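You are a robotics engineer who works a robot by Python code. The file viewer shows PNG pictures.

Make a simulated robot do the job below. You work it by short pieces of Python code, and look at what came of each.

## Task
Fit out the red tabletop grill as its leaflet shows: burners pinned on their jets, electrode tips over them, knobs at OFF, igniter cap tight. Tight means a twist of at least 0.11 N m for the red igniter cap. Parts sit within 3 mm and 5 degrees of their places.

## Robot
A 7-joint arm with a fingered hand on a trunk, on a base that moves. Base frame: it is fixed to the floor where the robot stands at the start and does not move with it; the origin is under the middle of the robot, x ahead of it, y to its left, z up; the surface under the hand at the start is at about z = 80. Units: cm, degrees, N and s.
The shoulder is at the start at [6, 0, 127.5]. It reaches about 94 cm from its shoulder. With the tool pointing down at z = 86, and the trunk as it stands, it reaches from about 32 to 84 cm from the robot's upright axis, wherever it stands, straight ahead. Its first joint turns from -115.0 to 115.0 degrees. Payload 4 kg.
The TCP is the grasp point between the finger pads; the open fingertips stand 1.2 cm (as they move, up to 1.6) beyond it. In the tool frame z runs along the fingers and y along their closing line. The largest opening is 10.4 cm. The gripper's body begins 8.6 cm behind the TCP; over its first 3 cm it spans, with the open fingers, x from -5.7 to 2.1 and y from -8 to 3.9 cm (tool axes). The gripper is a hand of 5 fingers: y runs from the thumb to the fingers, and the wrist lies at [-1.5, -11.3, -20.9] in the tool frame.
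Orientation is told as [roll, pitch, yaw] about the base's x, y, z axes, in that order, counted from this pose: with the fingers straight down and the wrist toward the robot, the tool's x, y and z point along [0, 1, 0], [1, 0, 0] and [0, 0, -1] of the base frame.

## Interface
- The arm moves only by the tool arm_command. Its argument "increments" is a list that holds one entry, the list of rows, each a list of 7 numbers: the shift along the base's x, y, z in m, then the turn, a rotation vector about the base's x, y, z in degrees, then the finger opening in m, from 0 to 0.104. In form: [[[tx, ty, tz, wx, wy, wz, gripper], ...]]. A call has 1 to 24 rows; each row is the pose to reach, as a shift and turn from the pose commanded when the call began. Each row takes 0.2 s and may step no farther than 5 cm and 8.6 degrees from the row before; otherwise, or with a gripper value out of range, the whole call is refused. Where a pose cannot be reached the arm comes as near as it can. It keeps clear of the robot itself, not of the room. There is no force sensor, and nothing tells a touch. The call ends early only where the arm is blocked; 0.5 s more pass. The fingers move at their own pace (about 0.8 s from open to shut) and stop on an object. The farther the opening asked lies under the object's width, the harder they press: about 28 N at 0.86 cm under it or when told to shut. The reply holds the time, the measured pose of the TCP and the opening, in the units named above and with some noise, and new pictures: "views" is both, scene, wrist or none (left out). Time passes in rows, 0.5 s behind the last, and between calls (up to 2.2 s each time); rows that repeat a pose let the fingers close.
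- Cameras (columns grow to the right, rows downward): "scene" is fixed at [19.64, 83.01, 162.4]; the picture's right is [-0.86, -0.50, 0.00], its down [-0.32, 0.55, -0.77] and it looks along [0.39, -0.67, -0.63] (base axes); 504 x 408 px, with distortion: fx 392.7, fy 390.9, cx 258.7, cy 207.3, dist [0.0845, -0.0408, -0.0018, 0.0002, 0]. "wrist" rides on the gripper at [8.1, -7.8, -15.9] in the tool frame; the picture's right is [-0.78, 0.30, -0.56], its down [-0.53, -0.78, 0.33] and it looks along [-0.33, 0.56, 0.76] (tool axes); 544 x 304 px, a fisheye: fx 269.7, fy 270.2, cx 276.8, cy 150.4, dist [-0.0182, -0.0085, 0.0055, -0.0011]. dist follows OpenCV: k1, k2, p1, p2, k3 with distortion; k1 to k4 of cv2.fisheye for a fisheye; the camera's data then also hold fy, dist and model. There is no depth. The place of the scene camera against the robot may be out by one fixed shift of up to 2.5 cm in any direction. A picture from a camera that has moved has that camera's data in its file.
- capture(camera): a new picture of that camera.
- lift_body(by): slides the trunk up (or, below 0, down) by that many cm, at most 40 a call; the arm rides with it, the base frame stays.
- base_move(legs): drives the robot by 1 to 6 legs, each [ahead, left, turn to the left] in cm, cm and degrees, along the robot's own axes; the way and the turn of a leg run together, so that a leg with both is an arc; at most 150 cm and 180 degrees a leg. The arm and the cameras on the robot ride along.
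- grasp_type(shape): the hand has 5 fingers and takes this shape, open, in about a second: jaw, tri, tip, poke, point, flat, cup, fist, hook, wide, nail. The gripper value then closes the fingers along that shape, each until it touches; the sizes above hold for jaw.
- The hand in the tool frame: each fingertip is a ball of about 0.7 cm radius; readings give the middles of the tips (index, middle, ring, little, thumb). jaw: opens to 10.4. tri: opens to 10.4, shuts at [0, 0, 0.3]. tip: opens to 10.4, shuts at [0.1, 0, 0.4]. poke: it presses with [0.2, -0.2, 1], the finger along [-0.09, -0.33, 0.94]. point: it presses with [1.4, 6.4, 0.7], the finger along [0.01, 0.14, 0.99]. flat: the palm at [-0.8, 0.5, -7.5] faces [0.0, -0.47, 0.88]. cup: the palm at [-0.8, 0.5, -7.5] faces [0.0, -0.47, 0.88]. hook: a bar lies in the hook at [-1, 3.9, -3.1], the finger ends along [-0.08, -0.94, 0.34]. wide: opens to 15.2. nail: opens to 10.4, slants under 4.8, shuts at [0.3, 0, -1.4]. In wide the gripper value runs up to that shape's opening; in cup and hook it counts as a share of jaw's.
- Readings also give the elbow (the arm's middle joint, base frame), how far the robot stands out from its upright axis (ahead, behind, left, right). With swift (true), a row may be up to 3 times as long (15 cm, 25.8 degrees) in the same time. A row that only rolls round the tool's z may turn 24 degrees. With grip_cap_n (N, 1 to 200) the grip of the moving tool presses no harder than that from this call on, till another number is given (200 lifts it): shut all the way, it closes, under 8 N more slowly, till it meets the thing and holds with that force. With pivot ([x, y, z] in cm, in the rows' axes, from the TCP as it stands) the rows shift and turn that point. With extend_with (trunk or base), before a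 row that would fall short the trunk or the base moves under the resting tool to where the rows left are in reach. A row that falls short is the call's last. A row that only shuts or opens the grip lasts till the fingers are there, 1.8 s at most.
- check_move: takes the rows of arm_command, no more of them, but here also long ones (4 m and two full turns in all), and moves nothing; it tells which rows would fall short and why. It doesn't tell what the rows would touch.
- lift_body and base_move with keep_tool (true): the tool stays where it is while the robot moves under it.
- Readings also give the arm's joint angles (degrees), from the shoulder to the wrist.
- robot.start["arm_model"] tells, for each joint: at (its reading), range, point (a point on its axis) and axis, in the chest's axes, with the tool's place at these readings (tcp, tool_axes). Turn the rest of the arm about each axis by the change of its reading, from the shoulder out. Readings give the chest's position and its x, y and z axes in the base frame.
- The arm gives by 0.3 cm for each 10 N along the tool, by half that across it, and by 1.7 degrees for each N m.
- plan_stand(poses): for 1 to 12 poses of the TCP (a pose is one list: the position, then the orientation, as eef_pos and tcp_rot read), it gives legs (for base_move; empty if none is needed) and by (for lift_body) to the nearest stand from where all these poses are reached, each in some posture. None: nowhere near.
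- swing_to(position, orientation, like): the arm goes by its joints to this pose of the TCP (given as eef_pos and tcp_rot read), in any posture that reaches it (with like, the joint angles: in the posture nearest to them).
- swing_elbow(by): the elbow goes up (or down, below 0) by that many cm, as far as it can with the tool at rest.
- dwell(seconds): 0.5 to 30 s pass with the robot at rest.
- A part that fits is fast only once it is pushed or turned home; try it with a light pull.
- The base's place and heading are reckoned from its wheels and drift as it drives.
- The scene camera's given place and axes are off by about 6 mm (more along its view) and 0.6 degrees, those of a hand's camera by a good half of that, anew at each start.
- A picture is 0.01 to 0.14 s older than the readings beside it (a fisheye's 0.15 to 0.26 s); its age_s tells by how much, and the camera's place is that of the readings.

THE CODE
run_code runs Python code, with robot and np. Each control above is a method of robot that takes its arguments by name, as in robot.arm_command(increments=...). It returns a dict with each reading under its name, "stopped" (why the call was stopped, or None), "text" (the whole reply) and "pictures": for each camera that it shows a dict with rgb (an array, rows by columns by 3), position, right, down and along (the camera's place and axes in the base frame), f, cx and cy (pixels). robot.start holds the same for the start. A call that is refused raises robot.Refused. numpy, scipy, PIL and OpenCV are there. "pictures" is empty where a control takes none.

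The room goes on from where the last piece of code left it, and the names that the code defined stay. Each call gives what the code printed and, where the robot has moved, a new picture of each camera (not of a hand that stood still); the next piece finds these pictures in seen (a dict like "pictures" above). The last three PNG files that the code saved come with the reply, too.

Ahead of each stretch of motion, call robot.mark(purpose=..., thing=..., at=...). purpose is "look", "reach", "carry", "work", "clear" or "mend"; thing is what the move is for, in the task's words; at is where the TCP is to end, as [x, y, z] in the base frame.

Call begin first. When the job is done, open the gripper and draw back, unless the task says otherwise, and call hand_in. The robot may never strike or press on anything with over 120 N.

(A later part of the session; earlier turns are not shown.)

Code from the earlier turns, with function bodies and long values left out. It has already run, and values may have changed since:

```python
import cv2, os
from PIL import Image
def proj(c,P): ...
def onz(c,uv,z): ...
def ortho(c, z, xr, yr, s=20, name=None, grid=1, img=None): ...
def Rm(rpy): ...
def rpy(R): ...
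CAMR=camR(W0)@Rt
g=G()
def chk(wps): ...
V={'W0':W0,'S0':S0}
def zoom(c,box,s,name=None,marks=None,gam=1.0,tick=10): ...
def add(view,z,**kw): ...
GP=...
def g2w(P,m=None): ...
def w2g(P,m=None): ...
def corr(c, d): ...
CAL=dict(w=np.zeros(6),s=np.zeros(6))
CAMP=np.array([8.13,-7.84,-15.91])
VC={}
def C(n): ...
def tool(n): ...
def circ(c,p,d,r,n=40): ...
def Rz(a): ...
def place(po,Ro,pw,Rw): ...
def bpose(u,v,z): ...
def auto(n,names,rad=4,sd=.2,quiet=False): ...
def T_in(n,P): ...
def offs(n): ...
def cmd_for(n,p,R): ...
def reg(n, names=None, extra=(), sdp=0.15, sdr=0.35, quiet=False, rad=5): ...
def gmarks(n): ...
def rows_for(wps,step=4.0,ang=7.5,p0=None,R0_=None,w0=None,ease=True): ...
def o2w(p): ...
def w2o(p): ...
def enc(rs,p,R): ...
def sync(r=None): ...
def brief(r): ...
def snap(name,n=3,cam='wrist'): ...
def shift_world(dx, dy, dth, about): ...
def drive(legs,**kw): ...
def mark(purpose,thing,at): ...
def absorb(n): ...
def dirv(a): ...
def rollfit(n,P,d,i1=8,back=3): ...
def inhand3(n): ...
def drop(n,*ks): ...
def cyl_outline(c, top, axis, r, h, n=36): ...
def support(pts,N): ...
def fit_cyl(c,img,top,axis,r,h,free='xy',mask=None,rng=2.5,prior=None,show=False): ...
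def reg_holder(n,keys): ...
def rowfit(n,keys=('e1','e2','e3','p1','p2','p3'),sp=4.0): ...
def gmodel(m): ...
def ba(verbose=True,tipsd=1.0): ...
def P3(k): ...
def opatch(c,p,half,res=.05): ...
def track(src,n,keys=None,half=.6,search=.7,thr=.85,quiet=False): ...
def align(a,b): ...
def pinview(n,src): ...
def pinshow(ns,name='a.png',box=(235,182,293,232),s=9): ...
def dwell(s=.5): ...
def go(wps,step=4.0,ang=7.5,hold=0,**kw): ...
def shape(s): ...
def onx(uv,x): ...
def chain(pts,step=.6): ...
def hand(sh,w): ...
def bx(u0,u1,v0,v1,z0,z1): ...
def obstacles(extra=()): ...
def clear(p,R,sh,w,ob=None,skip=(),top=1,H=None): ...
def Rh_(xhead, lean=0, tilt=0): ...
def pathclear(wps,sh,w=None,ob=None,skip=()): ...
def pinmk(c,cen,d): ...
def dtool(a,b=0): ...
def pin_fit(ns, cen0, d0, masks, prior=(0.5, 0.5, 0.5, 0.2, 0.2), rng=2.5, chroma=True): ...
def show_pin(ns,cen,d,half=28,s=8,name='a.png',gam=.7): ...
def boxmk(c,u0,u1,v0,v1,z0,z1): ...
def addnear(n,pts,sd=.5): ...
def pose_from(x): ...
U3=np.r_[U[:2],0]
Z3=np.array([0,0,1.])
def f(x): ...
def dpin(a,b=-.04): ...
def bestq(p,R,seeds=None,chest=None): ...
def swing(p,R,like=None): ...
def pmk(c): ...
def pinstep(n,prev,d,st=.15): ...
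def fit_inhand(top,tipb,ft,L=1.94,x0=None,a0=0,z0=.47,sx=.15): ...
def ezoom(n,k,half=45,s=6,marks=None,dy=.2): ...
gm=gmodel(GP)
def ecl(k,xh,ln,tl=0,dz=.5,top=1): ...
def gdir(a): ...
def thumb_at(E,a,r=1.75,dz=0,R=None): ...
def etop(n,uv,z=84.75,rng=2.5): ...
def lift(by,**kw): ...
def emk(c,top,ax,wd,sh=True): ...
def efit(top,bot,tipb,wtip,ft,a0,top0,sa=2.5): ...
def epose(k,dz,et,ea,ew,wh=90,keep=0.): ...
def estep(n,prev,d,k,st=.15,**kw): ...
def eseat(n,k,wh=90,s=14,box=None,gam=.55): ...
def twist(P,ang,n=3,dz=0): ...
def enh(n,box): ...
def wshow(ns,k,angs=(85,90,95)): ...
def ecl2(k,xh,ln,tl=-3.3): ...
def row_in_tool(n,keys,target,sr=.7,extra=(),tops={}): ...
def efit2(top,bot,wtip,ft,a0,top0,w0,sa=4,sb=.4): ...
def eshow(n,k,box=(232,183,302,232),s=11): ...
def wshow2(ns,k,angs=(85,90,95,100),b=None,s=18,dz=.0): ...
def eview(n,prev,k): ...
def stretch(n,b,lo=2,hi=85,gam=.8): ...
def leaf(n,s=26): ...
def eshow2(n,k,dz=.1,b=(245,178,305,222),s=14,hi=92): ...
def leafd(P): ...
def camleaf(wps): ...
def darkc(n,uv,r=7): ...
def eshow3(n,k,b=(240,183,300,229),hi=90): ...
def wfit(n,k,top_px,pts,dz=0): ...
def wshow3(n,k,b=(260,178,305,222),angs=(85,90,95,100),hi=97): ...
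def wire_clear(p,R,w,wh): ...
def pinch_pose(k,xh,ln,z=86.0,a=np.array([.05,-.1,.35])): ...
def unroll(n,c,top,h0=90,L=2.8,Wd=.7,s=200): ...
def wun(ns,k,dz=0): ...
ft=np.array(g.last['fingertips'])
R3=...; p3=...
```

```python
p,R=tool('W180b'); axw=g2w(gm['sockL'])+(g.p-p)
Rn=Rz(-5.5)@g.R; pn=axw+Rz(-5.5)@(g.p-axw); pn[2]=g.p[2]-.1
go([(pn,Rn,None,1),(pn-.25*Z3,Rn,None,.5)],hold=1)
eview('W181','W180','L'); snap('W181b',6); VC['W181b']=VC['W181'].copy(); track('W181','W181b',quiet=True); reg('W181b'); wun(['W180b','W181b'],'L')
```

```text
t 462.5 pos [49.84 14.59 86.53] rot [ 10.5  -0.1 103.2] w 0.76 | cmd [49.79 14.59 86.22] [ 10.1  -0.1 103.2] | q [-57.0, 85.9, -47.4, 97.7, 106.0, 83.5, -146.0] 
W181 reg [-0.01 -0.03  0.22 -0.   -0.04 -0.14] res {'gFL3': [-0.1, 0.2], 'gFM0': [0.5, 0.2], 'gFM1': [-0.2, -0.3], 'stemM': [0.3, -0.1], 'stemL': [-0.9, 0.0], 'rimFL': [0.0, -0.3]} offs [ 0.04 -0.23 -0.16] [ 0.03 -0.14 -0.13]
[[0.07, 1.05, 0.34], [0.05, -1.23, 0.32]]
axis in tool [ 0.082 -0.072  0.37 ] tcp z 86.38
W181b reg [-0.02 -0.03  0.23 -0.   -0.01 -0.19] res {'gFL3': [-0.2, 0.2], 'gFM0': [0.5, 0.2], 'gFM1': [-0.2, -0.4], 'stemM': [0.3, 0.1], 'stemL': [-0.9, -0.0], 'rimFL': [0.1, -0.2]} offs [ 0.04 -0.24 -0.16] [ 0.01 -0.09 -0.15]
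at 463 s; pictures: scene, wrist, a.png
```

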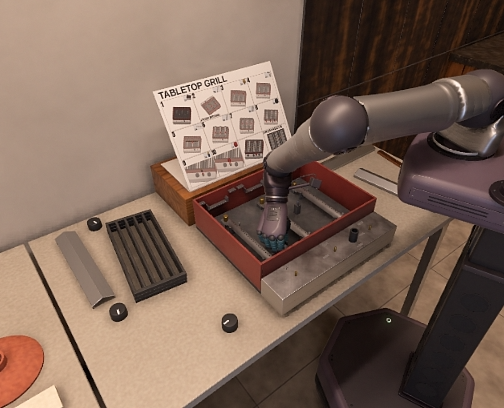

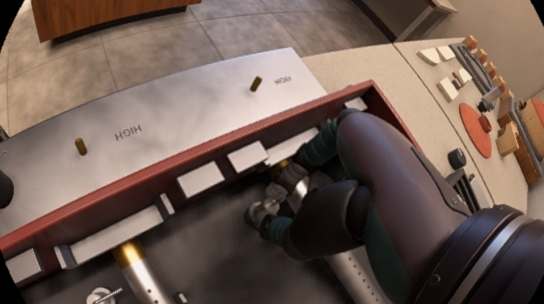

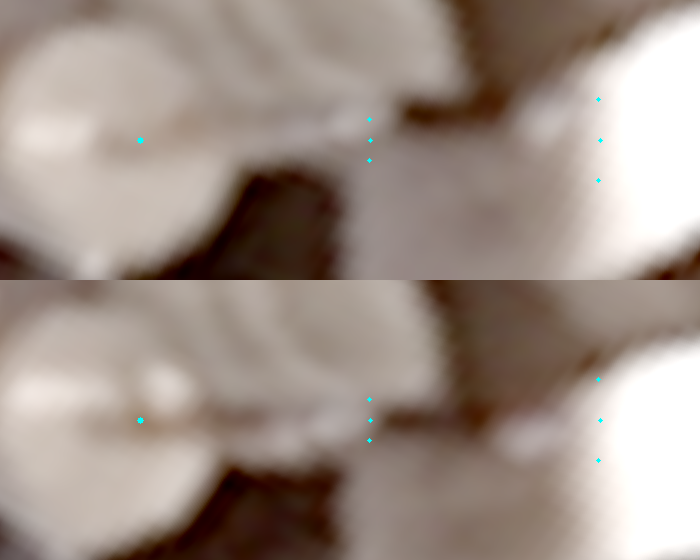

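```python
mark('clear','electrode',g.p)
go([(None,None,2.0)],hold=1)
eview('W182','W181','L'); snap('W182b',6); VC['W182b']=VC['W182'].copy(); track('W182','W182b',quiet=True); reg('W182b'); wun(['W181b','W182b'],'L')
```

```text
t 464.1 pos [49.79 14.57 86.48] rot [ 10.5  -0.1 103.2] w 2.15 | cmd [49.79 14.59 86.22] [ 10.1  -0.1 103.2] | q [-57.1, 86.0, -47.3, 97.8, 106.0, 83.4, -146.0] 
W182 reg [-0.04 -0.05  0.23  0.01 -0.07 -0.07] res {'gFL3': [-0.2, 0.2], 'gFM0': [0.5, 0.2], 'gFM1': [-0.2, -0.3], 'stemM': [0.4, -0.2], 'stemL': [-0.9, 0.0], 'rimFL': [-0.0, -0.3]} offs [ 0.15 -0.21 -0.09] [ 0.06 -0.2  -0.11]
[[-0.05, 1.82, 0.37], [0.02, -1.82, 0.24]]
axis in tool [-0.023 -0.076  0.351] tcp z 86.31
W182b reg [-0.05 -0.05  0.24  0.02 -0.03 -0.13] res {'gFL3': [-0.2, 0.2], 'gFM0': [0.6, 0.2], 'gFM1': [-0.2, -0.3], 'stemM': [0.4, 0.0], 'stemL': [-0.8, -0.0], 'rimFL': [0.0, -0.2]} offs [ 0.14 -0.22 -0.09] [ 0.02 -0.15 -0.14]
at 464 s; pictures: scene, wrist, a.png
```

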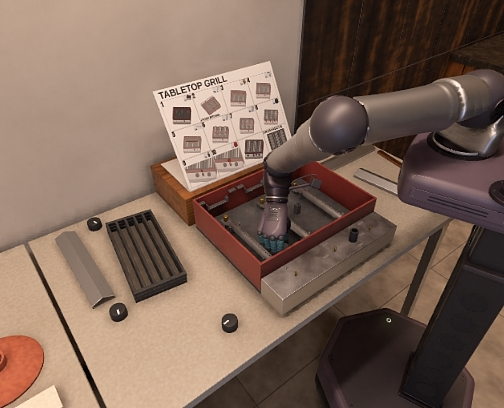

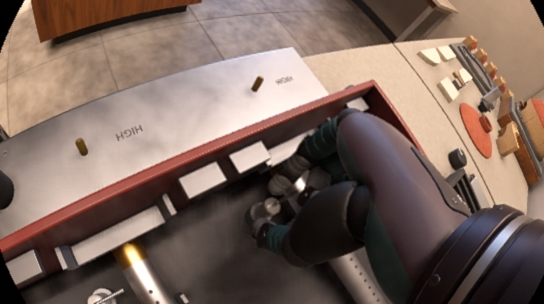

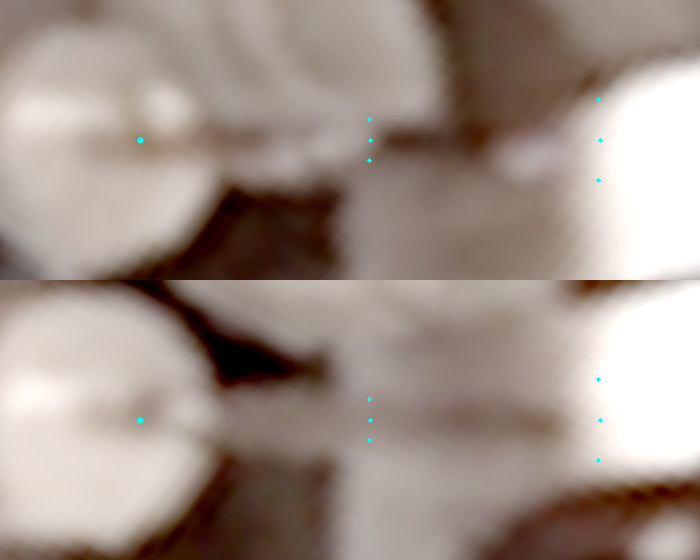

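```python
ctr=np.array([33,-50.5,80.5]); L=[]
for n in V:
    try:
        c=C(n); d=ctr-c['position']; dist=np.linalg.norm(d); a=np.degrees(np.arccos(d@c['along']/dist)); u=proj(c,ctr)
        if n[0]=='W' and a<70 and 0<u[0]<544 and 0<u[1]<304: L.append((round(dist,1),n,u.round().tolist()))
    except Exception as e: pass
print(sorted(L)[:30])
Image.fromarray(np.vstack([V[n]['rgb'] for n in('W50','W53','W82')])).resize((816,1368),Image.LANCZOS).save('a.png')
```

```text
[(np.float64(34.4), 'W51', [259.0, 18.0]), (np.float64(34.5), 'W52', [259.0, 19.0]), (np.float64(35.4), 'W50', [253.0, 25.0]), (np.float64(36.4), 'W53', [248.0, 37.0]), (np.float64(38.4), 'W6', [220.0, 21.0]), (np.float64(39.0), 'W4', [216.0, 28.0]), (np.float64(51.4), 'W0', [279.0, 282.0]), (np.float64(55.8), 'W39', [345.0, 28.0]), (np.float64(55.9), 'W40', [346.0, 29.0]), (np.float64(56.3), 'W25', [372.0, 253.0]), (np.float64(57.2), 'W129', [337.0, 112.0]), (np.float64(57.2), 'W130', [337.0, 112.0]), (np.float64(57.2), 'W131', [337.0, 112.0]), (np.float64(57.2), 'W133', [335.0, 112.0]), (np.float64(57.2), 'W134', [335.0, 112.0]), (np.float64(57.2), 'W137', [336.0, 112.0]), (np.float64(57.3), 'W127', [335.0, 112.0]), (np.float64(57.3), 'W128', [336.0, 113.0]), (np.float64(57.3), 'W132', [336.0, 112.0]), (np.float64(57.4), 'W38', [330.0, 38.0]), (np.float64(57.5), 'W126', [333.0, 113.0]), (np.float64(57.7), 'W125', [330.0, 114.0]), (np.float64(57.7), 'W136', [341.0, 135.0]), (np.float64(57.7), 'W3', [328.0, 180.0]), (np.float64(57.8), 'W135', [341.0, 134.0]), (np.float64(58.2), 'W138', [329.0, 114.0]), (np.float64(58.3), 'W124', [330.0, 123.0]), (np.float64(60.2), 'W98', [379.0, 100.0]), (np.float64(60.3), 'W94', [376.0, 101.0]), (np.float64(60.3), 'W99', [378.0, 101.0])]
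at 464 s; pictures: a.png
```

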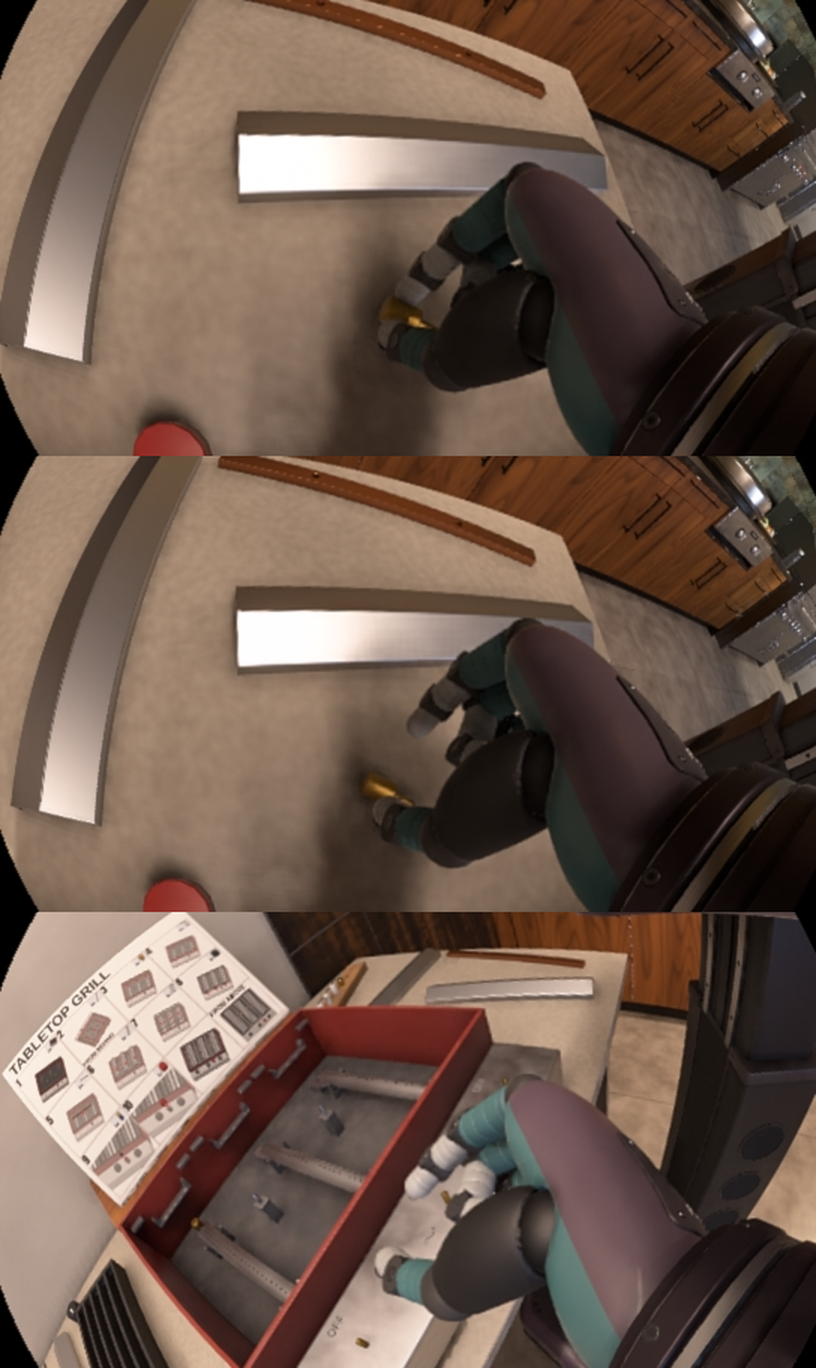

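```python
Image.fromarray(np.vstack([zoom(V['W53'],(135,0,265,50),9,gam=.7),zoom(V['W53'],(245,25,375,80),9,gam=.7)])).save('a.png')
Image.fromarray(np.vstack([zoom(V['W4'],(110,0,340,70),5,gam=.7),zoom(V['W6'],(110,0,340,70),5,gam=.7),zoom(V['W0'],(180,240,410,304),5,gam=.7)])).save('b.png')
Image.fromarray(ortho(C('W53'),81.0,(12,64),(-68,-24),22,grid=2)).save('c.png')
```

```text
at 464 s; pictures: a.png, b.png, c.png
```

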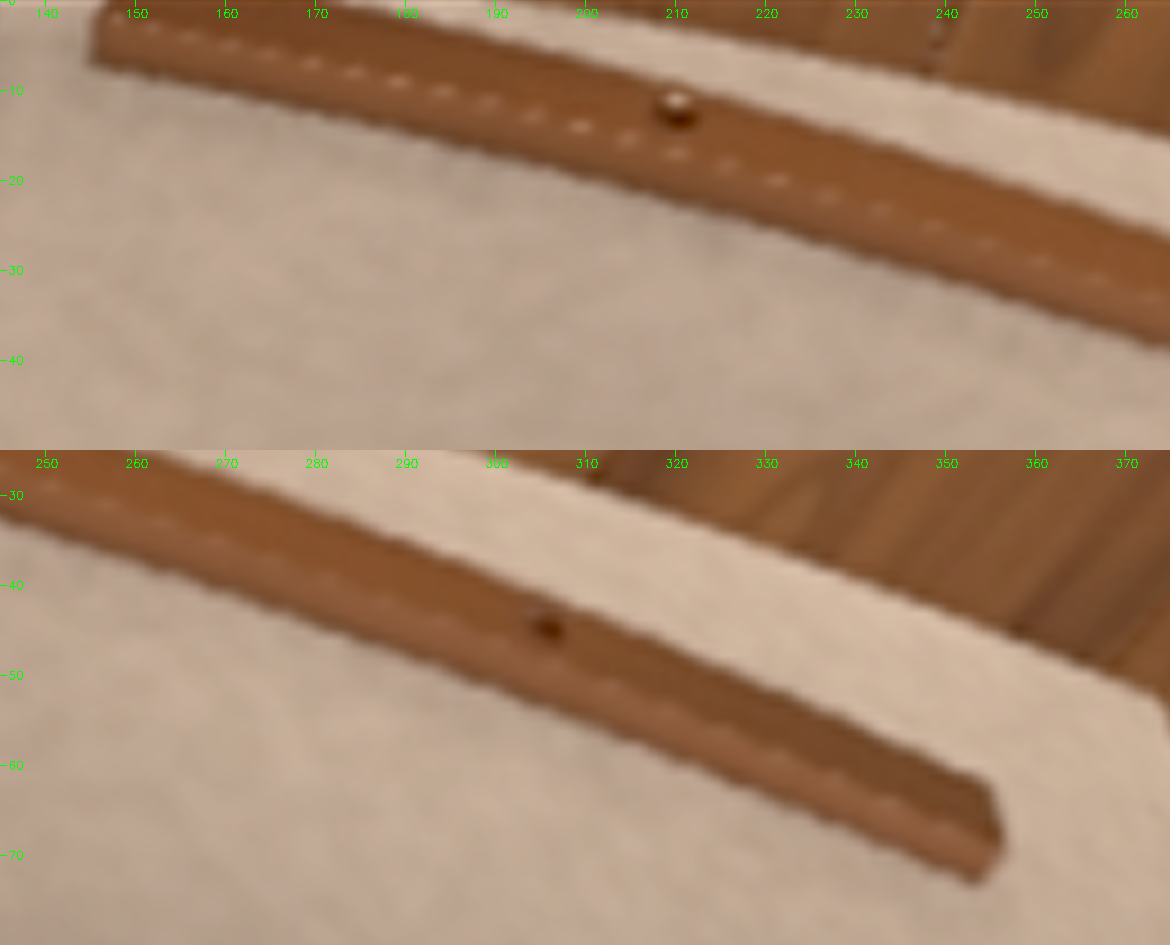

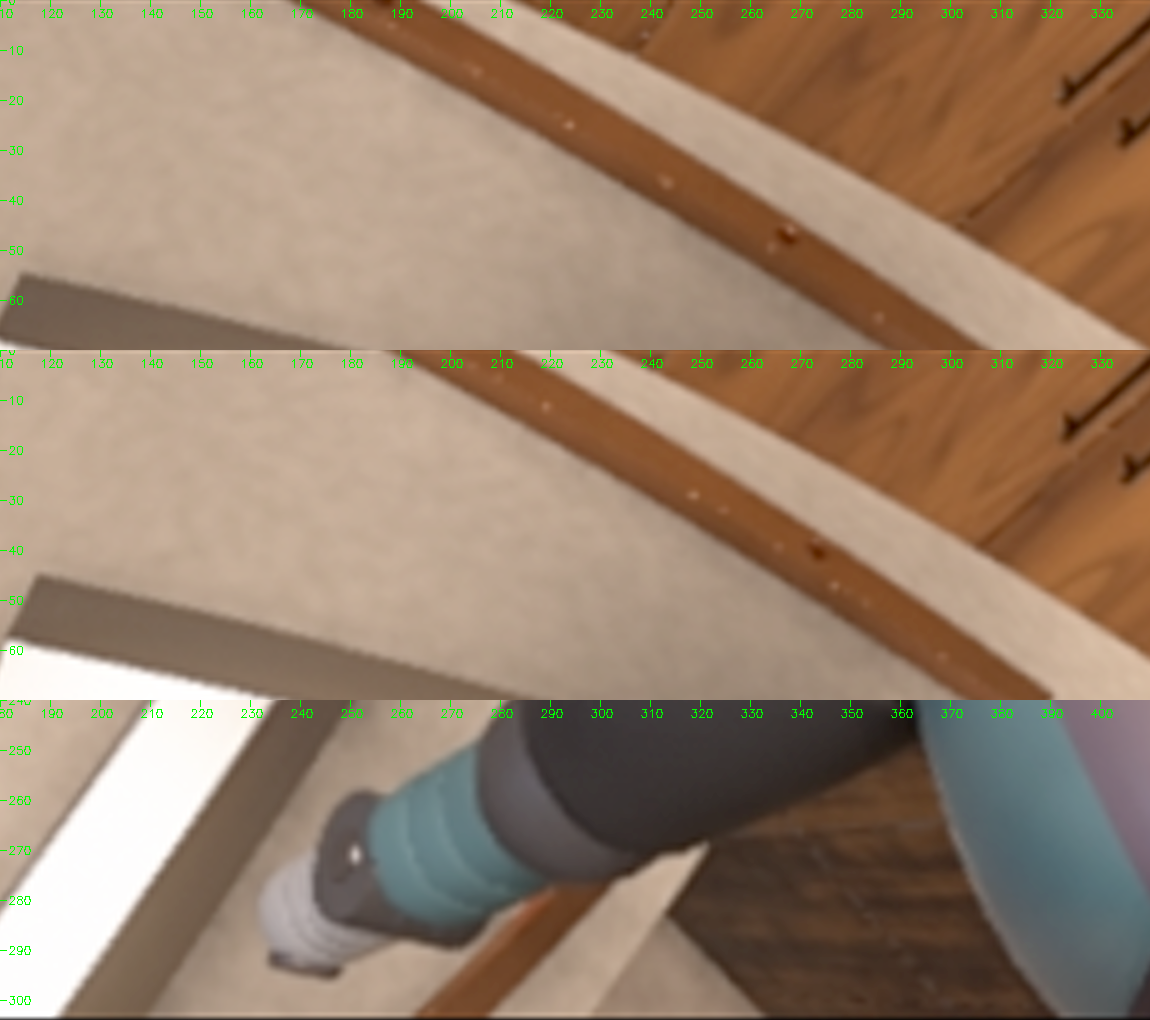

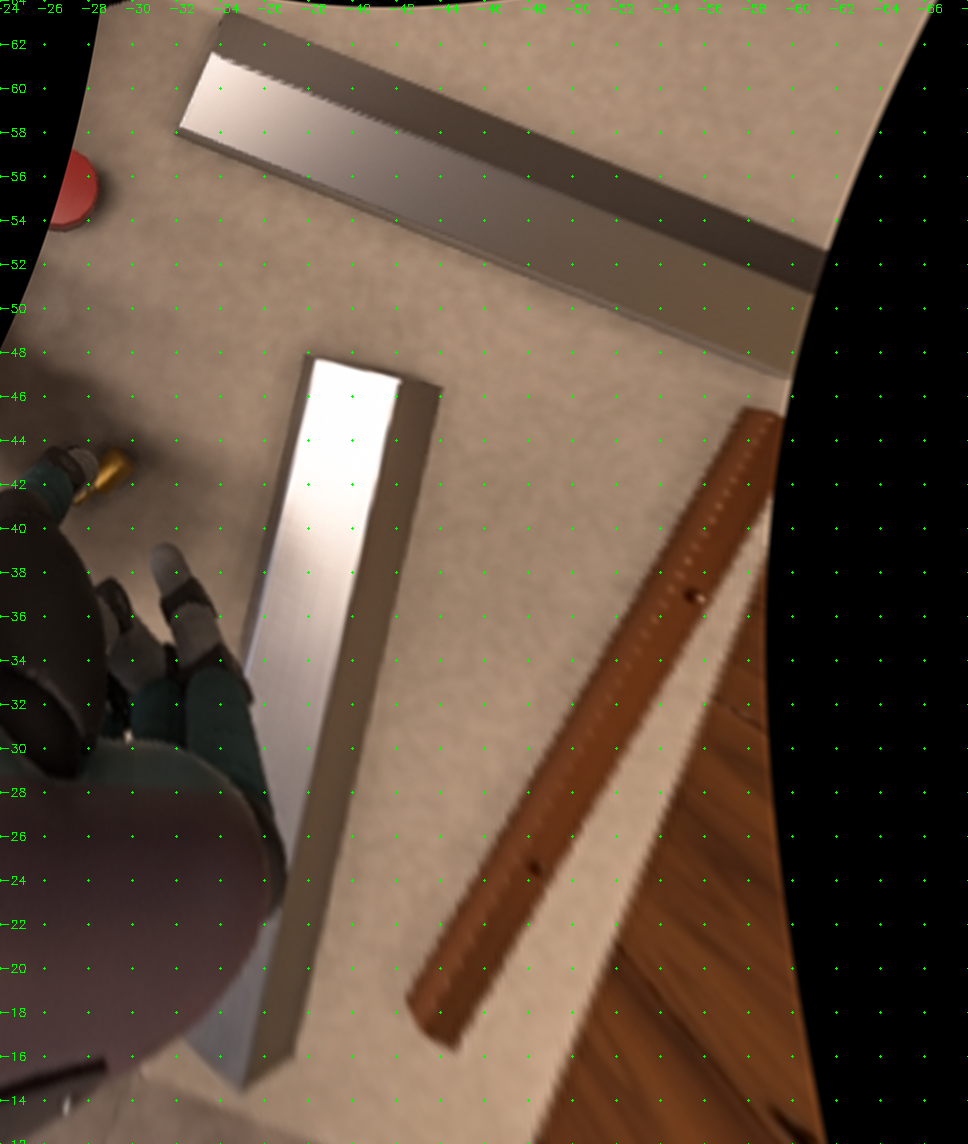

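```python
c=C('W53')
for z in(81.2,81.4,81.6):
    a=onz(c,np.array([210,12.2]),z); b_=onz(c,np.array([305.8,44.7]),z); print(z,a.round(2),b_.round(2),np.linalg.norm(a-b_).round(2))
for nm,px in dict(topnear=(356.3,68.5),topfar=(355,62),bot=(353.5,73.3)).items(): print(nm,onz(c,np.array(px),81.4).round(2),onz(c,np.array(px),80.3).round(2))
for nm,px in dict(topnear=(146,1.5),bot=(145,7.3)).items(): print(nm,onz(c,np.array(px),81.4).round(2),onz(c,np.array(px),80.3).round(2))
Rs=Rm([0,0,-120]); 
for sd in([8,87,-48,73,108,20,-43],[-30,90,-50,110,120,20,-40],None):
    print(bestq(np.array([30.9,-51.3,81.5]),Rs,seeds=[sd] if sd else None))
```

```text
81.2 [ 37.05 -55.32  81.2 ] [ 24.81 -48.12  81.2 ] 14.2
81.4 [ 37.18 -55.05  81.4 ] [ 25.06 -47.93  81.4 ] 14.06
81.6 [ 37.32 -54.79  81.6 ] [ 25.31 -47.73  81.6 ] 13.93
topnear [ 17.72 -43.03  81.4 ] [ 15.94 -43.85  80.3 ]
topfar [ 16.89 -44.33  81.4 ] [ 15.07 -45.22  80.3 ]
bot [ 19.18 -42.16  81.4 ] [ 17.48 -42.93  80.3 ]
topnear [ 45.32 -58.58  81.4 ] [ 45.   -60.23  80.3 ]
bot [ 45.62 -57.21  81.4 ] [ 45.32 -58.78  80.3 ]
(30, array([ 22.,  92., -44., 100., 134.,  11., -38.]))
(30, array([ 22.,  92., -44., 100., 134.,  11., -38.]))
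(43, array([ 69.,  75.,   7., 100.,  61., -40., -12.]))
at 464 s; pictures: none, as the robot has not moved
```

```python
SC=np.array([31.1,-51.62,81.4]); SH=-30.4
Rs=Rm([0,0,SH-90])
def camat(p,R):
    c=dict(V['W182']); c['position']=p+R@CAMP; c['right'],c['down'],c['along']=[R@CAMR[i] for i in range(3)]; return c
wps=[(g.p+2*Z3,None,None,1.2),(g.p+5*Z3+.4*U3,None,None),(np.array([51,13.5,97]),Rh_(208,-5),None),(np.array([50,-4,98.5]),Rh_(165,0),None),(np.array([45,-28,97]),Rh_(80,0),None),(SC+np.array([.5,1.5,10]),Rs,None),(SC+5*Z3,Rs,None)]
o=pathclear(wps,'tip',2.0); print([round(x[0][0],2) for x in o[:8]]); chk(wps)
for i,(p,R,w) in enumerate(rows_for(wps,4,7.5)):
    c=camat(p,R); print(i,p.round(1),np.round(rpy(R)[2]),[proj(c,g2w(gm['sock'+k])+2.8*Z3).round().tolist() for k in 'LMR'],np.linalg.norm(g2w(gm['sockR'])-c['position']).round())
```

```text
min clear 0.27 ('index', 'tlFL') row 0 of 68
[np.float64(0.27), np.float64(0.6), np.float64(1.12), np.float64(1.84), np.float64(2.68), np.float64(3.79), np.float64(5.3), np.float64(5.84)]
would fall short: row 6, 7 (row 6: joint 7 at its end (1 is at the shoulder); short by 6.5 cm and 67.0 degrees; another posture of the arm reaches the last pose; with extend_with the robot looks for a place from which the rows are in reach)
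fingertips at the last pose, as now bent (base frame): [[30.2, -53.1, 86.1], [30.5, -50.8, 91.3], [29.3, -49.7, 92.1], [28.3, -49.0, 92.7], [32.0, -50.0, 86.2]]
0 [49.8 14.6 87.2] 103.0 [[272.0, 198.0], [97.0, 296.0], [-31.0, 353.0]] 27.0
1 [49.8 14.6 88.2] 103.0 [[267.0, 201.0], [100.0, 295.0], [-25.0, 351.0]] 28.0
2 [50.2 14.4 91.2] 103.0 [[251.0, 207.0], [105.0, 287.0], [-10.0, 340.0]] 30.0
3 [50.6 14.  94.1] 100.0 [[237.0, 206.0], [112.0, 285.0], [7.0, 345.0]] 32.0
4 [51.  13.5 97. ] 96.0 [[223.0, 204.0], [114.0, 283.0], [21.0, 347.0]] 34.0
5 [50.8 10.6 97.2] 89.0 [[231.0, 182.0], [136.0, 271.0], [49.0, 354.0]] 33.0
6 [50.7  7.7 97.5] 82.0 [[232.0, 159.0], [152.0, 254.0], [75.0, 354.0]] 32.0
7 [50.5  4.8 97.8] 75.0 [[229.0, 135.0], [162.0, 235.0], [98.0, 347.0]] 32.0
8 [50.3  1.8 98. ] 68.0 [[220.0, 112.0], [166.0, 214.0], [115.0, 336.0]] 31.0
9 [50.2 -1.1 98.2] 60.0 [[207.0, 91.0], [165.0, 192.0], [127.0, 322.0]] 31.0
10 [50.  -4.  98.5] 53.0 [[190.0, 71.0], [158.0, 171.0], [134.0, 305.0]] 31.0
11 [49.6 -6.  98.4] 46.0 [[174.0, 57.0], [152.0, 159.0], [143.0, 296.0]] 31.0
12 [49.2 -8.  98.2] 39.0 [[155.0, 46.0], [143.0, 148.0], [148.0, 286.0]] 30.0
13 [ 48.8 -10.   98.1] 32.0 [[134.0, 37.0], [131.0, 138.0], [150.0, 276.0]] 30.0
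14 [ 48.3 -12.   98. ] 25.0 [[110.0, 30.0], [116.0, 130.0], [148.0, 267.0]] 30.0
15 [ 47.9 -14.   97.9] 18.0 [[83.0, 28.0], [98.0, 125.0], [144.0, 258.0]] 30.0
16 [ 47.5 -16.   97.8] 11.0 [[55.0, 29.0], [78.0, 124.0], [136.0, 252.0]] 30.0
17 [ 47.1 -18.   97.6] 4.0 [[26.0, 35.0], [56.0, 126.0], [126.0, 248.0]] 29.0
18 [ 46.7 -20.   97.5] -3.0 [[-3.0, 46.0], [33.0, 133.0], [114.0, 248.0]] 29.0
19 [ 46.2 -22.   97.4] -11.0 [[-32.0, 64.0], [10.0, 145.0], [101.0, 250.0]] 29.0
20 [ 45.8 -24.   97.2] -18.0 [[-60.0, 88.0], [-12.0, 163.0], [87.0, 257.0]] 29.0
21 [ 45.4 -26.   97.1] -25.0 [[-84.0, 119.0], [-31.0, 187.0], [74.0, 269.0]] 29.0
22 [ 45. -28.  97.] -32.0 [[-104.0, 157.0], [-46.0, 217.0], [63.0, 285.0]] 29.0
23 [ 43.9 -29.8  96.5] -39.0 [[-118.0, 196.0], [-58.0, 246.0], [54.0, 298.0]] 29.0
24 [ 42.8 -31.7  96.1] -47.0 [[-125.0, 240.0], [-64.0, 280.0], [47.0, 317.0]] 30.0
25 [ 41.6 -33.5  95.6] -54.0 [[-124.0, 288.0], [-64.0, 317.0], [43.0, 339.0]] 30.0
26 [ 40.5 -35.4  95.1] -61.0 [[-113.0, 339.0], [-56.0, 358.0], [44.0, 364.0]] 30.0
27 [ 39.4 -37.2  94.7] -69.0 [[-92.0, 390.0], [-40.0, 399.0], [51.0, 392.0]] 31.0
28 [ 38.3 -39.1  94.2] -76.0 [[-62.0, 437.0], [-16.0, 438.0], [64.0, 420.0]] 32.0
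29 [ 37.2 -40.9  93.7] -83.0 [[-23.0, 480.0], [16.0, 474.0], [83.0, 447.0]] 33.0
30 [ 36.1 -42.7  93.3] -91.0 [[22.0, 516.0], [54.0, 504.0], [109.0, 471.0]] 35.0
31 [ 35.  -44.6  92.8] -98.0 [[71.0, 543.0], [97.0, 527.0], [139.0, 491.0]] 37.0
32 [ 33.8 -46.4  92.3] -106.0 [[122.0, 562.0], [142.0, 543.0], [173.0, 505.0]] 39.0
33 [ 32.7 -48.3  91.9] -113.0 [[173.0, 572.0], [187.0, 551.0], [209.0, 514.0]] 41.0
34 [ 31.6 -50.1  91.4] -120.0 [[222.0, 573.0], [232.0, 552.0], [246.0, 516.0]] 43.0
35 [ 31.3 -51.1  88.3] -120.0 [[231.0, 583.0], [243.0, 565.0], [259.0, 533.0]] 42.0
36 [ 31.1 -51.5  86.7] -120.0 [[236.0, 587.0], [248.0, 571.0], [266.0, 541.0]] 42.0
37 [ 31.1 -51.6  86.4] -120.0 [[237.0, 588.0], [250.0, 572.0], [268.0, 543.0]] 42.0
at 464 s; pictures: scene, wrist
```

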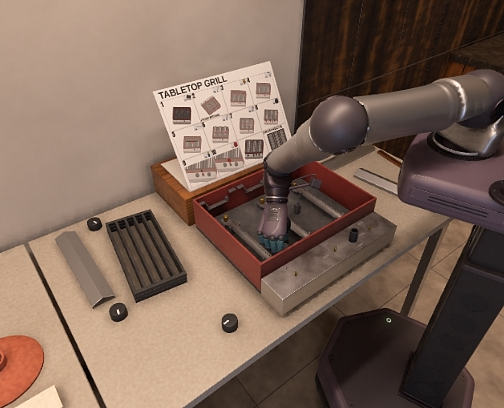

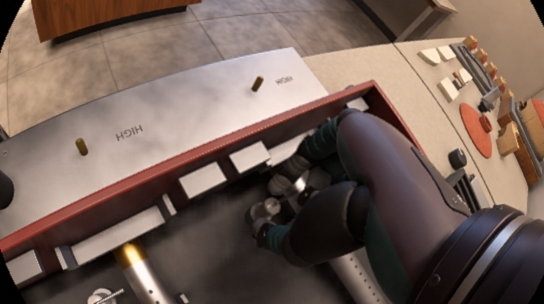

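```python
pw=np.array([48.8,-10,98.1]); Rw=Rm([0,0,32])
wps=wps[:3]+[(np.array([50,-2,98.5]),Rh_(168,0),None),(pw,Rw,None)]
mark('clear','electrode',pw)
go(wps,hold=1); snap('W183',4)
c=C('W183')
Image.fromarray(zoom(V['W183'],(60,0,300,304),4,gam=.7,marks=[m for k in 'LMR' for m in emk(c,g2w(gm['sock'+k])+2.4*Z3,-Z3,gdir(90),False)[-1:]])).save('a.png')
gmm=gmodel(GP)
for k in gmm:
    u=proj(c,g2w(gmm[k]))
    if 0<u[0]<400 and 0<u[1]<304: print(k,u.round(1),end='; ')
```

```text
t 467.7 pos [ 48.69 -10.17  98.24] rot [ 0.4  0.1 31.8] w 2.15 | cmd [ 48.8 -10.   98.1] [ 0.  0. 32.] | q [-35.3, 73.0, -58.6, 138.3, 127.8, 85.0, -142.6] 
padL [261.6  55.9]; sockL [130.1  56.1]; stemL [76.8  9.9]; fLl [149.1  24.1]; rLl [241.5  38.3]; fLr [148.   40.4]; rLr [244.8  53.4]; padM [279.4 127.4]; sockM [129.2 153.2]; stemM [ 54.8 105.2]; fMl [147.2 106.9]; rMl [257.4 111.5]; fMr [148.3 132.6]; rMr [262.1 132.8]; padR [300.9 216. ]; sockR [147.1 277.4]; stemR [ 56.3 251.6]; fRl [159.1 226.6]; rRl [279.1 208. ]; fRr [165.1 257.5]; rRr [284.8 232.6]; pegL [229.8  69.2]; rimBL [302.2   4.3]; flBL [272.2  36.5]; pegR [248.4 166.8]; rimBR [380.8 249.7]; flBR [329.1 252.7]; tube [ 45.  166.9]; gBL0 [291.1  10.4]; gBL1 [294.3  18.8]; gBL2 [308.   56.2]; gBL3 [311.9  67.6]; gFL2 [119.3  24.5]; gFL3 [117.1  38.6]; gBM0 [313.4  71.8]; gBM1 [317.5  84. ]; gBM2 [333.9 136.3]; gBM3 [338.3 151.3]; gFM0 [116.4  43.9]; gFM1 [114.4  60. ]; gFM2 [110.6 136.6]; gFM3 [111.2 160.8]; gBR0 [339.9 156.8]; gBR1 [344.2 172.3]; gBR2 [359.6 232.7]; gBR3 [363.2 248.3]; gFR0 [111.7 169.7]; gFR1 [113.7 195.6]; gFR2 [131.9 296.9];
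at 468 s; pictures: scene, wrist, a.png
```

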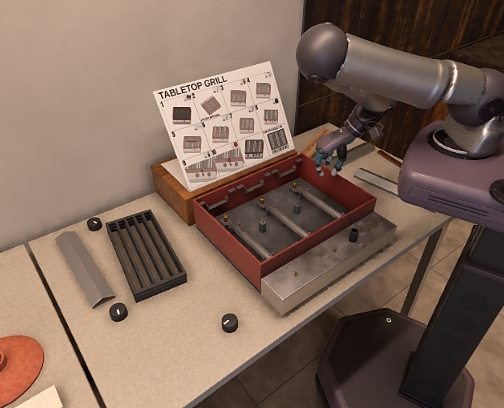

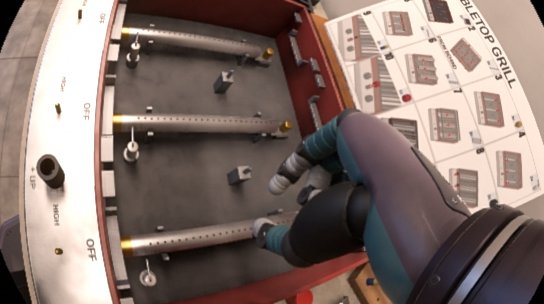

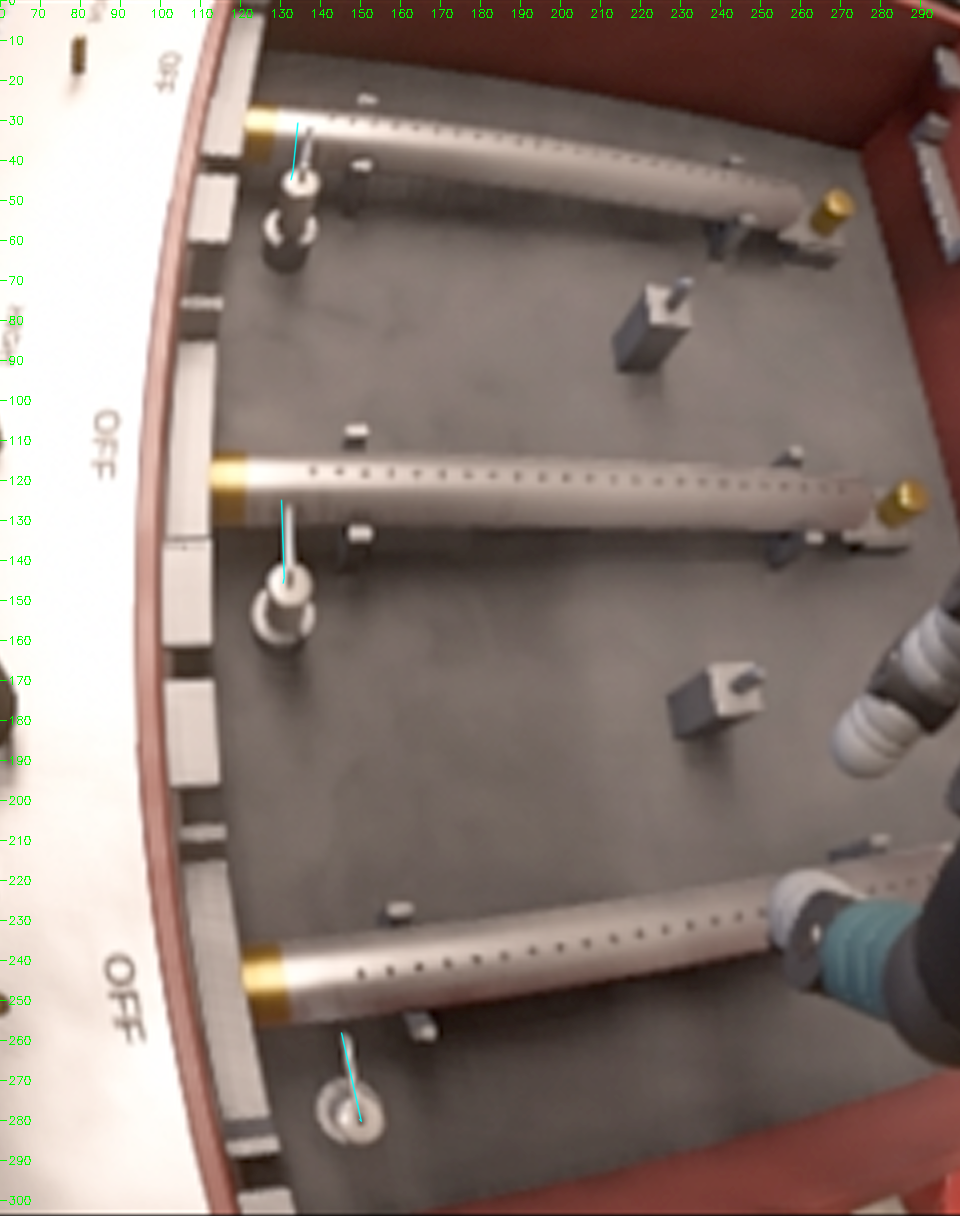

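```python
Image.fromarray(np.hstack([zoom(V['W183'],b,11,tick=5,gam=.8) for b in((98,14,146,70),(96,115,144,171))])).save('a.png')
Image.fromarray(np.hstack([zoom(V['W183'],b,11,tick=5,gam=.8) for b in((100,160,148,216),(118,246,166,302))])).save('b.png')
Image.fromarray(np.hstack([zoom(V['W183'],b,14,tick=5,gam=.8) for b in((208,62,243,97),(222,155,257,190))])).save('c.png')
```

```text
at 468 s; pictures: a.png, b.png, c.png
```

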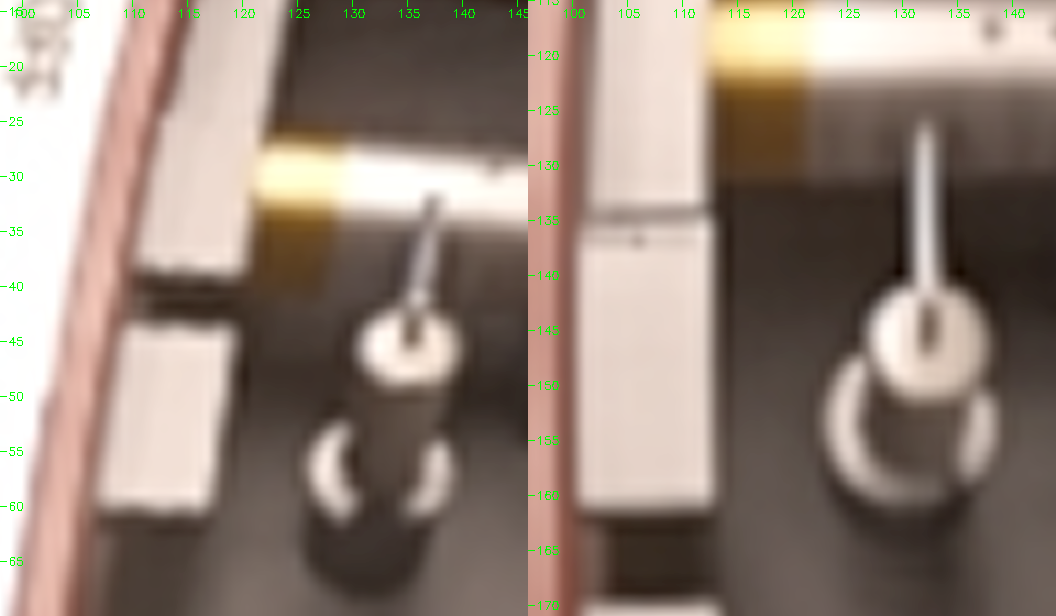

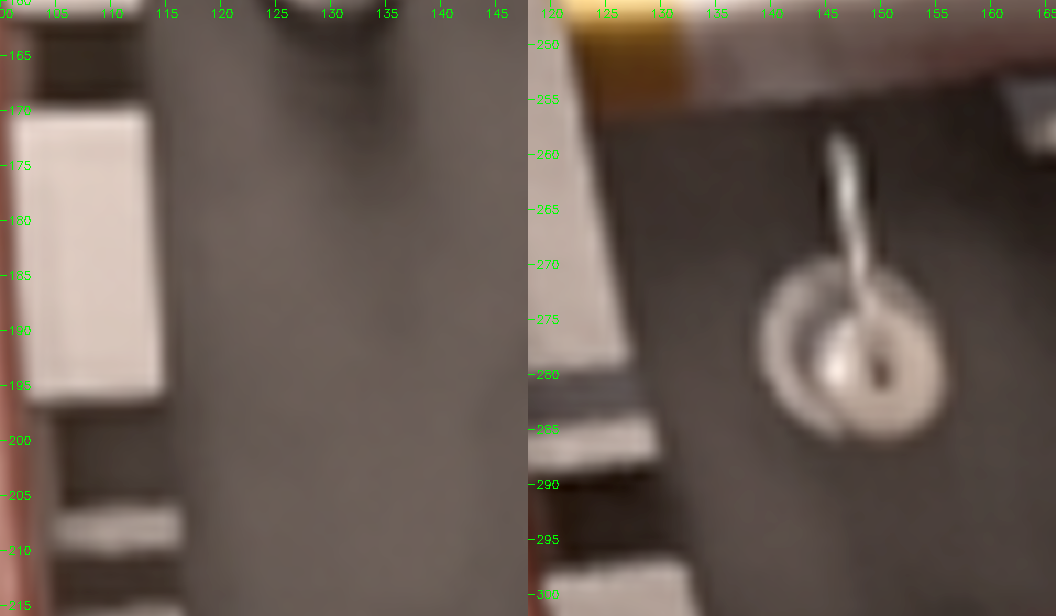

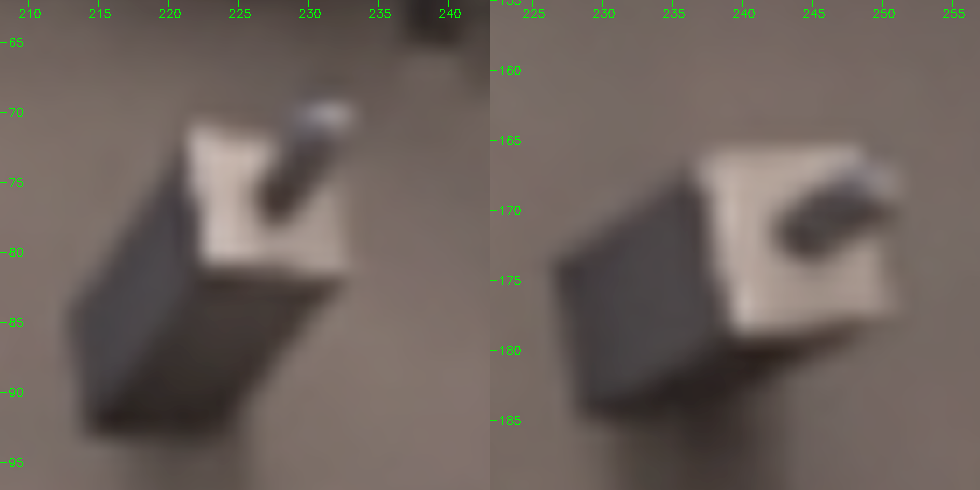

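```python
pts=dict(sockL=(132.4,56.8,.4),sockM=(130.8,153.7,.3),sockR=(147.0,277.6,.4),gFM0=(119.4,43.6,.4),gFM1=(117.2,60.6,.4),gFM3=(113.0,161.0,.3),gFR0=(113.3,169.9,.3),gFR1=(115.0,196.0,.3),gFR2=(132.6,296.8,.4),pegL=(231.3,70.3,.5),pegR=(249,168,.5))
for k,v in pts.items(): add('W183',lambda x,y:(x,y),**{k:v})
reg('W183')
wfit('W183','L',(135.2,45.4),[(136.4,37),(137.4,32.3)])
wfit('W183','M',(132.5,146.2),[(132.2,135),(132.0,126.5)])
wfit('W183','R',(150,279.8),[(147.1,263),(146.1,258.7)])
c=C('W183')
for nm,cs in dict(L=[(221.3,70.7),(222.3,81.1),(233,81.8)],R=[(237,166),(239.4,179.1),(251,177.5),(248.3,165.2)]).items():
    print(nm,[w2g(onz(c,np.array(q),86.1)).round(2).tolist() for q in cs])
print(gm['pegL'],gm['pegR'])
```

```text
W183 reg [-0.08 -0.06 -0.11  0.29 -0.1  -0.54] res {'sockL': [-0.1, -0.3], 'sockM': [-0.1, -0.2], 'sockR': [0.4, -0.0], 'gFM0': [-0.5, 0.7], 'gFM1': [-0.4, -0.2], 'gFM3': [-0.0, 0.0], 'gFR0': [0.1, 0.0], 'gFR1': [0.2, -0.2], 'gFR2': [-0.3, 0.1], 'pegL': [0.4, 0.4], 'pegR': [0.5, 0.3]} offs [ 0.14 -0.22 -0.32] [-0.02 -0.1  -0.54]
top [ 0.03 -0.01  2.4 ] headings [89.7 87.9] len [1.14 2.04]
top [ 0.03 -0.01  2.4 ] headings [91.7 91. ] len [1.12 2.12]
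top [-0.    0.01  2.4 ] headings [88.9 89.5] len [1.76 2.19]
L [[0.72, 7.94, 86.1], [0.63, 6.13, 86.1], [2.34, 6.22, 86.1]]
R [[0.72, -6.18, 86.1], [0.72, -7.85, 86.1], [2.39, -7.76, 86.1], [2.35, -6.15, 86.1]]
(np.float64(1.489235346489095), np.float64(6.976059074663873), np.float64(87.66462716874432)) (np.float64(1.489235346489095), np.float64(-6.976059074663873), np.float64(87.66462716874432))
at 468 s; pictures: none, as the robot has not moved
```

```python
ph=SC+4.5*Z3
wps=[(np.array([45,-28,97]),Rm([0,0,-32]),6),(SC+np.array([.7,2,10]),Rm([0,0,-113]),4.4),(ph,Rs,4.4,2.5)]
r=chk(wps); pathclear(wps,'tri',6)
if 'every row' in r['text']:
    mark('reach','copper crossover strip',ph)
    shape('tri'); go(wps,hold=1); snap('W184',3); print(g.last['fingertips'])
    c=corr(V['W184'],CAL['w'])
    def smk(c,ctr,hd,L=31.6,Wd=1.6,H=1.1):
        d=dirv(hd); n=dirv(hd+90); t=np.linspace(-1,1,30)[:,None]
        m=[proj(c,ctr+t*d*L/2+s*n*Wd/2-h*Z3) for s in(-1,1) for h in(0,H)]+[proj(c,ctr+s*d*L/2+t*n*Wd/2) for s in(-1,1)]
        return m+[circ(c,ctr+s*6.98*d,Z3,.35) for s in(-1,1)]
    Image.fromarray(zoom(V['W184'],(0,60,400,304),3,gam=.8,marks=smk(c,SC,SH))).save('a.png')
```

```text
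every row is in reach
fingertips at the last pose, as now bent (base frame): [[30.2, -53.1, 85.6], [30.5, -50.9, 90.7], [29.3, -49.7, 91.6], [28.3, -49.0, 92.2], [32.0, -50.0, 85.7]]
min clear 3.88 ('index', 'right') row 8 of 41
[[0.79, 5.61, 0.39], [-0.86, 5.41, 0.41], [-2.44, -0.75, -5.52], [-3.66, -0.88, -6.2], [0.02, -5.91, 0.23]] 9.56
t 472.7 pos [ 40.17 -36.07  95.13] rot [  0.2   0.2 -61.4] w 5.42 | cmd [ 40.2  -35.86  94.96] [  0.    0.  -61.5] | q [-3.3, 76.1, -52.3, 135.1, 154.8, 51.7, -101.0] 
t 476.2 pos [ 31.04 -51.52  86.06] rot [   0.     0.3 -120.1] w 4.4 | cmd [ 31.1  -51.62  85.9 ] [   0.     0.  -120.4] | q [24.8, 82.3, -42.2, 105.2, 139.9, 7.8, -51.4] 
[[0.88, 2.88, 0.46], [-0.9, 2.93, 0.41], [-2.5, -0.69, -5.53], [-3.7, -0.78, -6.14], [0.08, -3.01, 0.29]]
Traceback (most recent call last):
  File "code266", line 12, in <module>
    Image.fromarray(zoom(V['W184'],(0,60,400,304),3,gam=.8,marks=smk(c,SC,SH))).save('a.png')
                                                                 ~~~^^^^^^^^^
  File "code266", line 10, in smk
    m=[proj(c,ctr+t*d*L/2+s*n*Wd/2-h*Z3) for s in(-1,1) for h in(0,H)]+[proj(c,ctr+s*d*L/2+t*n*Wd/2) for s in(-1,1)]
              ~~~^~~~~~~~
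ValueError: operands could not be broadcast together with shapes (3,) (30,2)
at 476 s; pictures: scene, wrist
```

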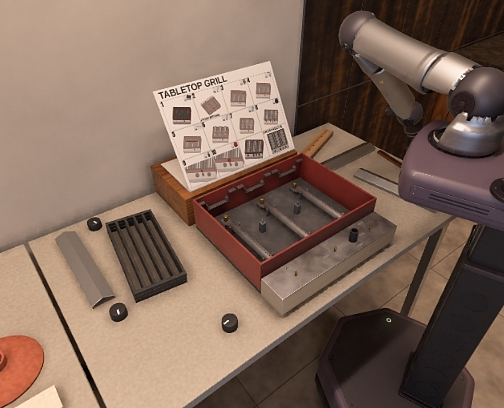

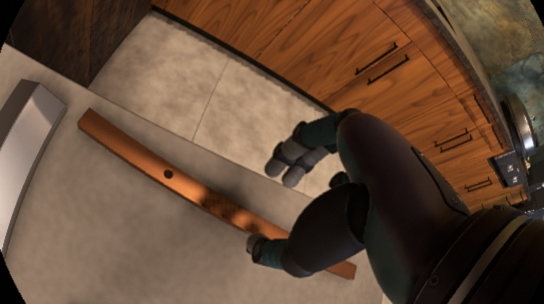

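```python
def d3(a): a=np.radians(a); return np.array([np.cos(a),np.sin(a),0.])
def smk(c,ctr,hd,L=31.6,Wd=1.6,H=1.1,R=None):
    d,n,z=(d3(hd),d3(hd+90),Z3) if R is None else R.T; t=np.linspace(-1,1,30)[:,None]
    m=[proj(c,ctr+t*d*L/2+s*n*Wd/2-h*z) for s in(-1,1) for h in(0,H)]+[proj(c,ctr+s*d*L/2+t*n*Wd/2) for s in(-1,1)]
    return m+[circ(c,ctr+s*6.98*d,z,.35) for s in(-1,1)]
c=corr(V['W184'],CAL['w'])
Image.fromarray(zoom(V['W184'],(60,90,380,304),3.6,gam=.8,marks=smk(c,SC,SH))).save('a.png')
Image.fromarray(np.hstack([zoom(V['W184'],b,10,tick=5,gam=.7) for b in((72,100,112,140),(150,155,190,195),(325,250,365,290))])).save('b.png')
```

```text
at 476 s; pictures: a.png, b.png
```

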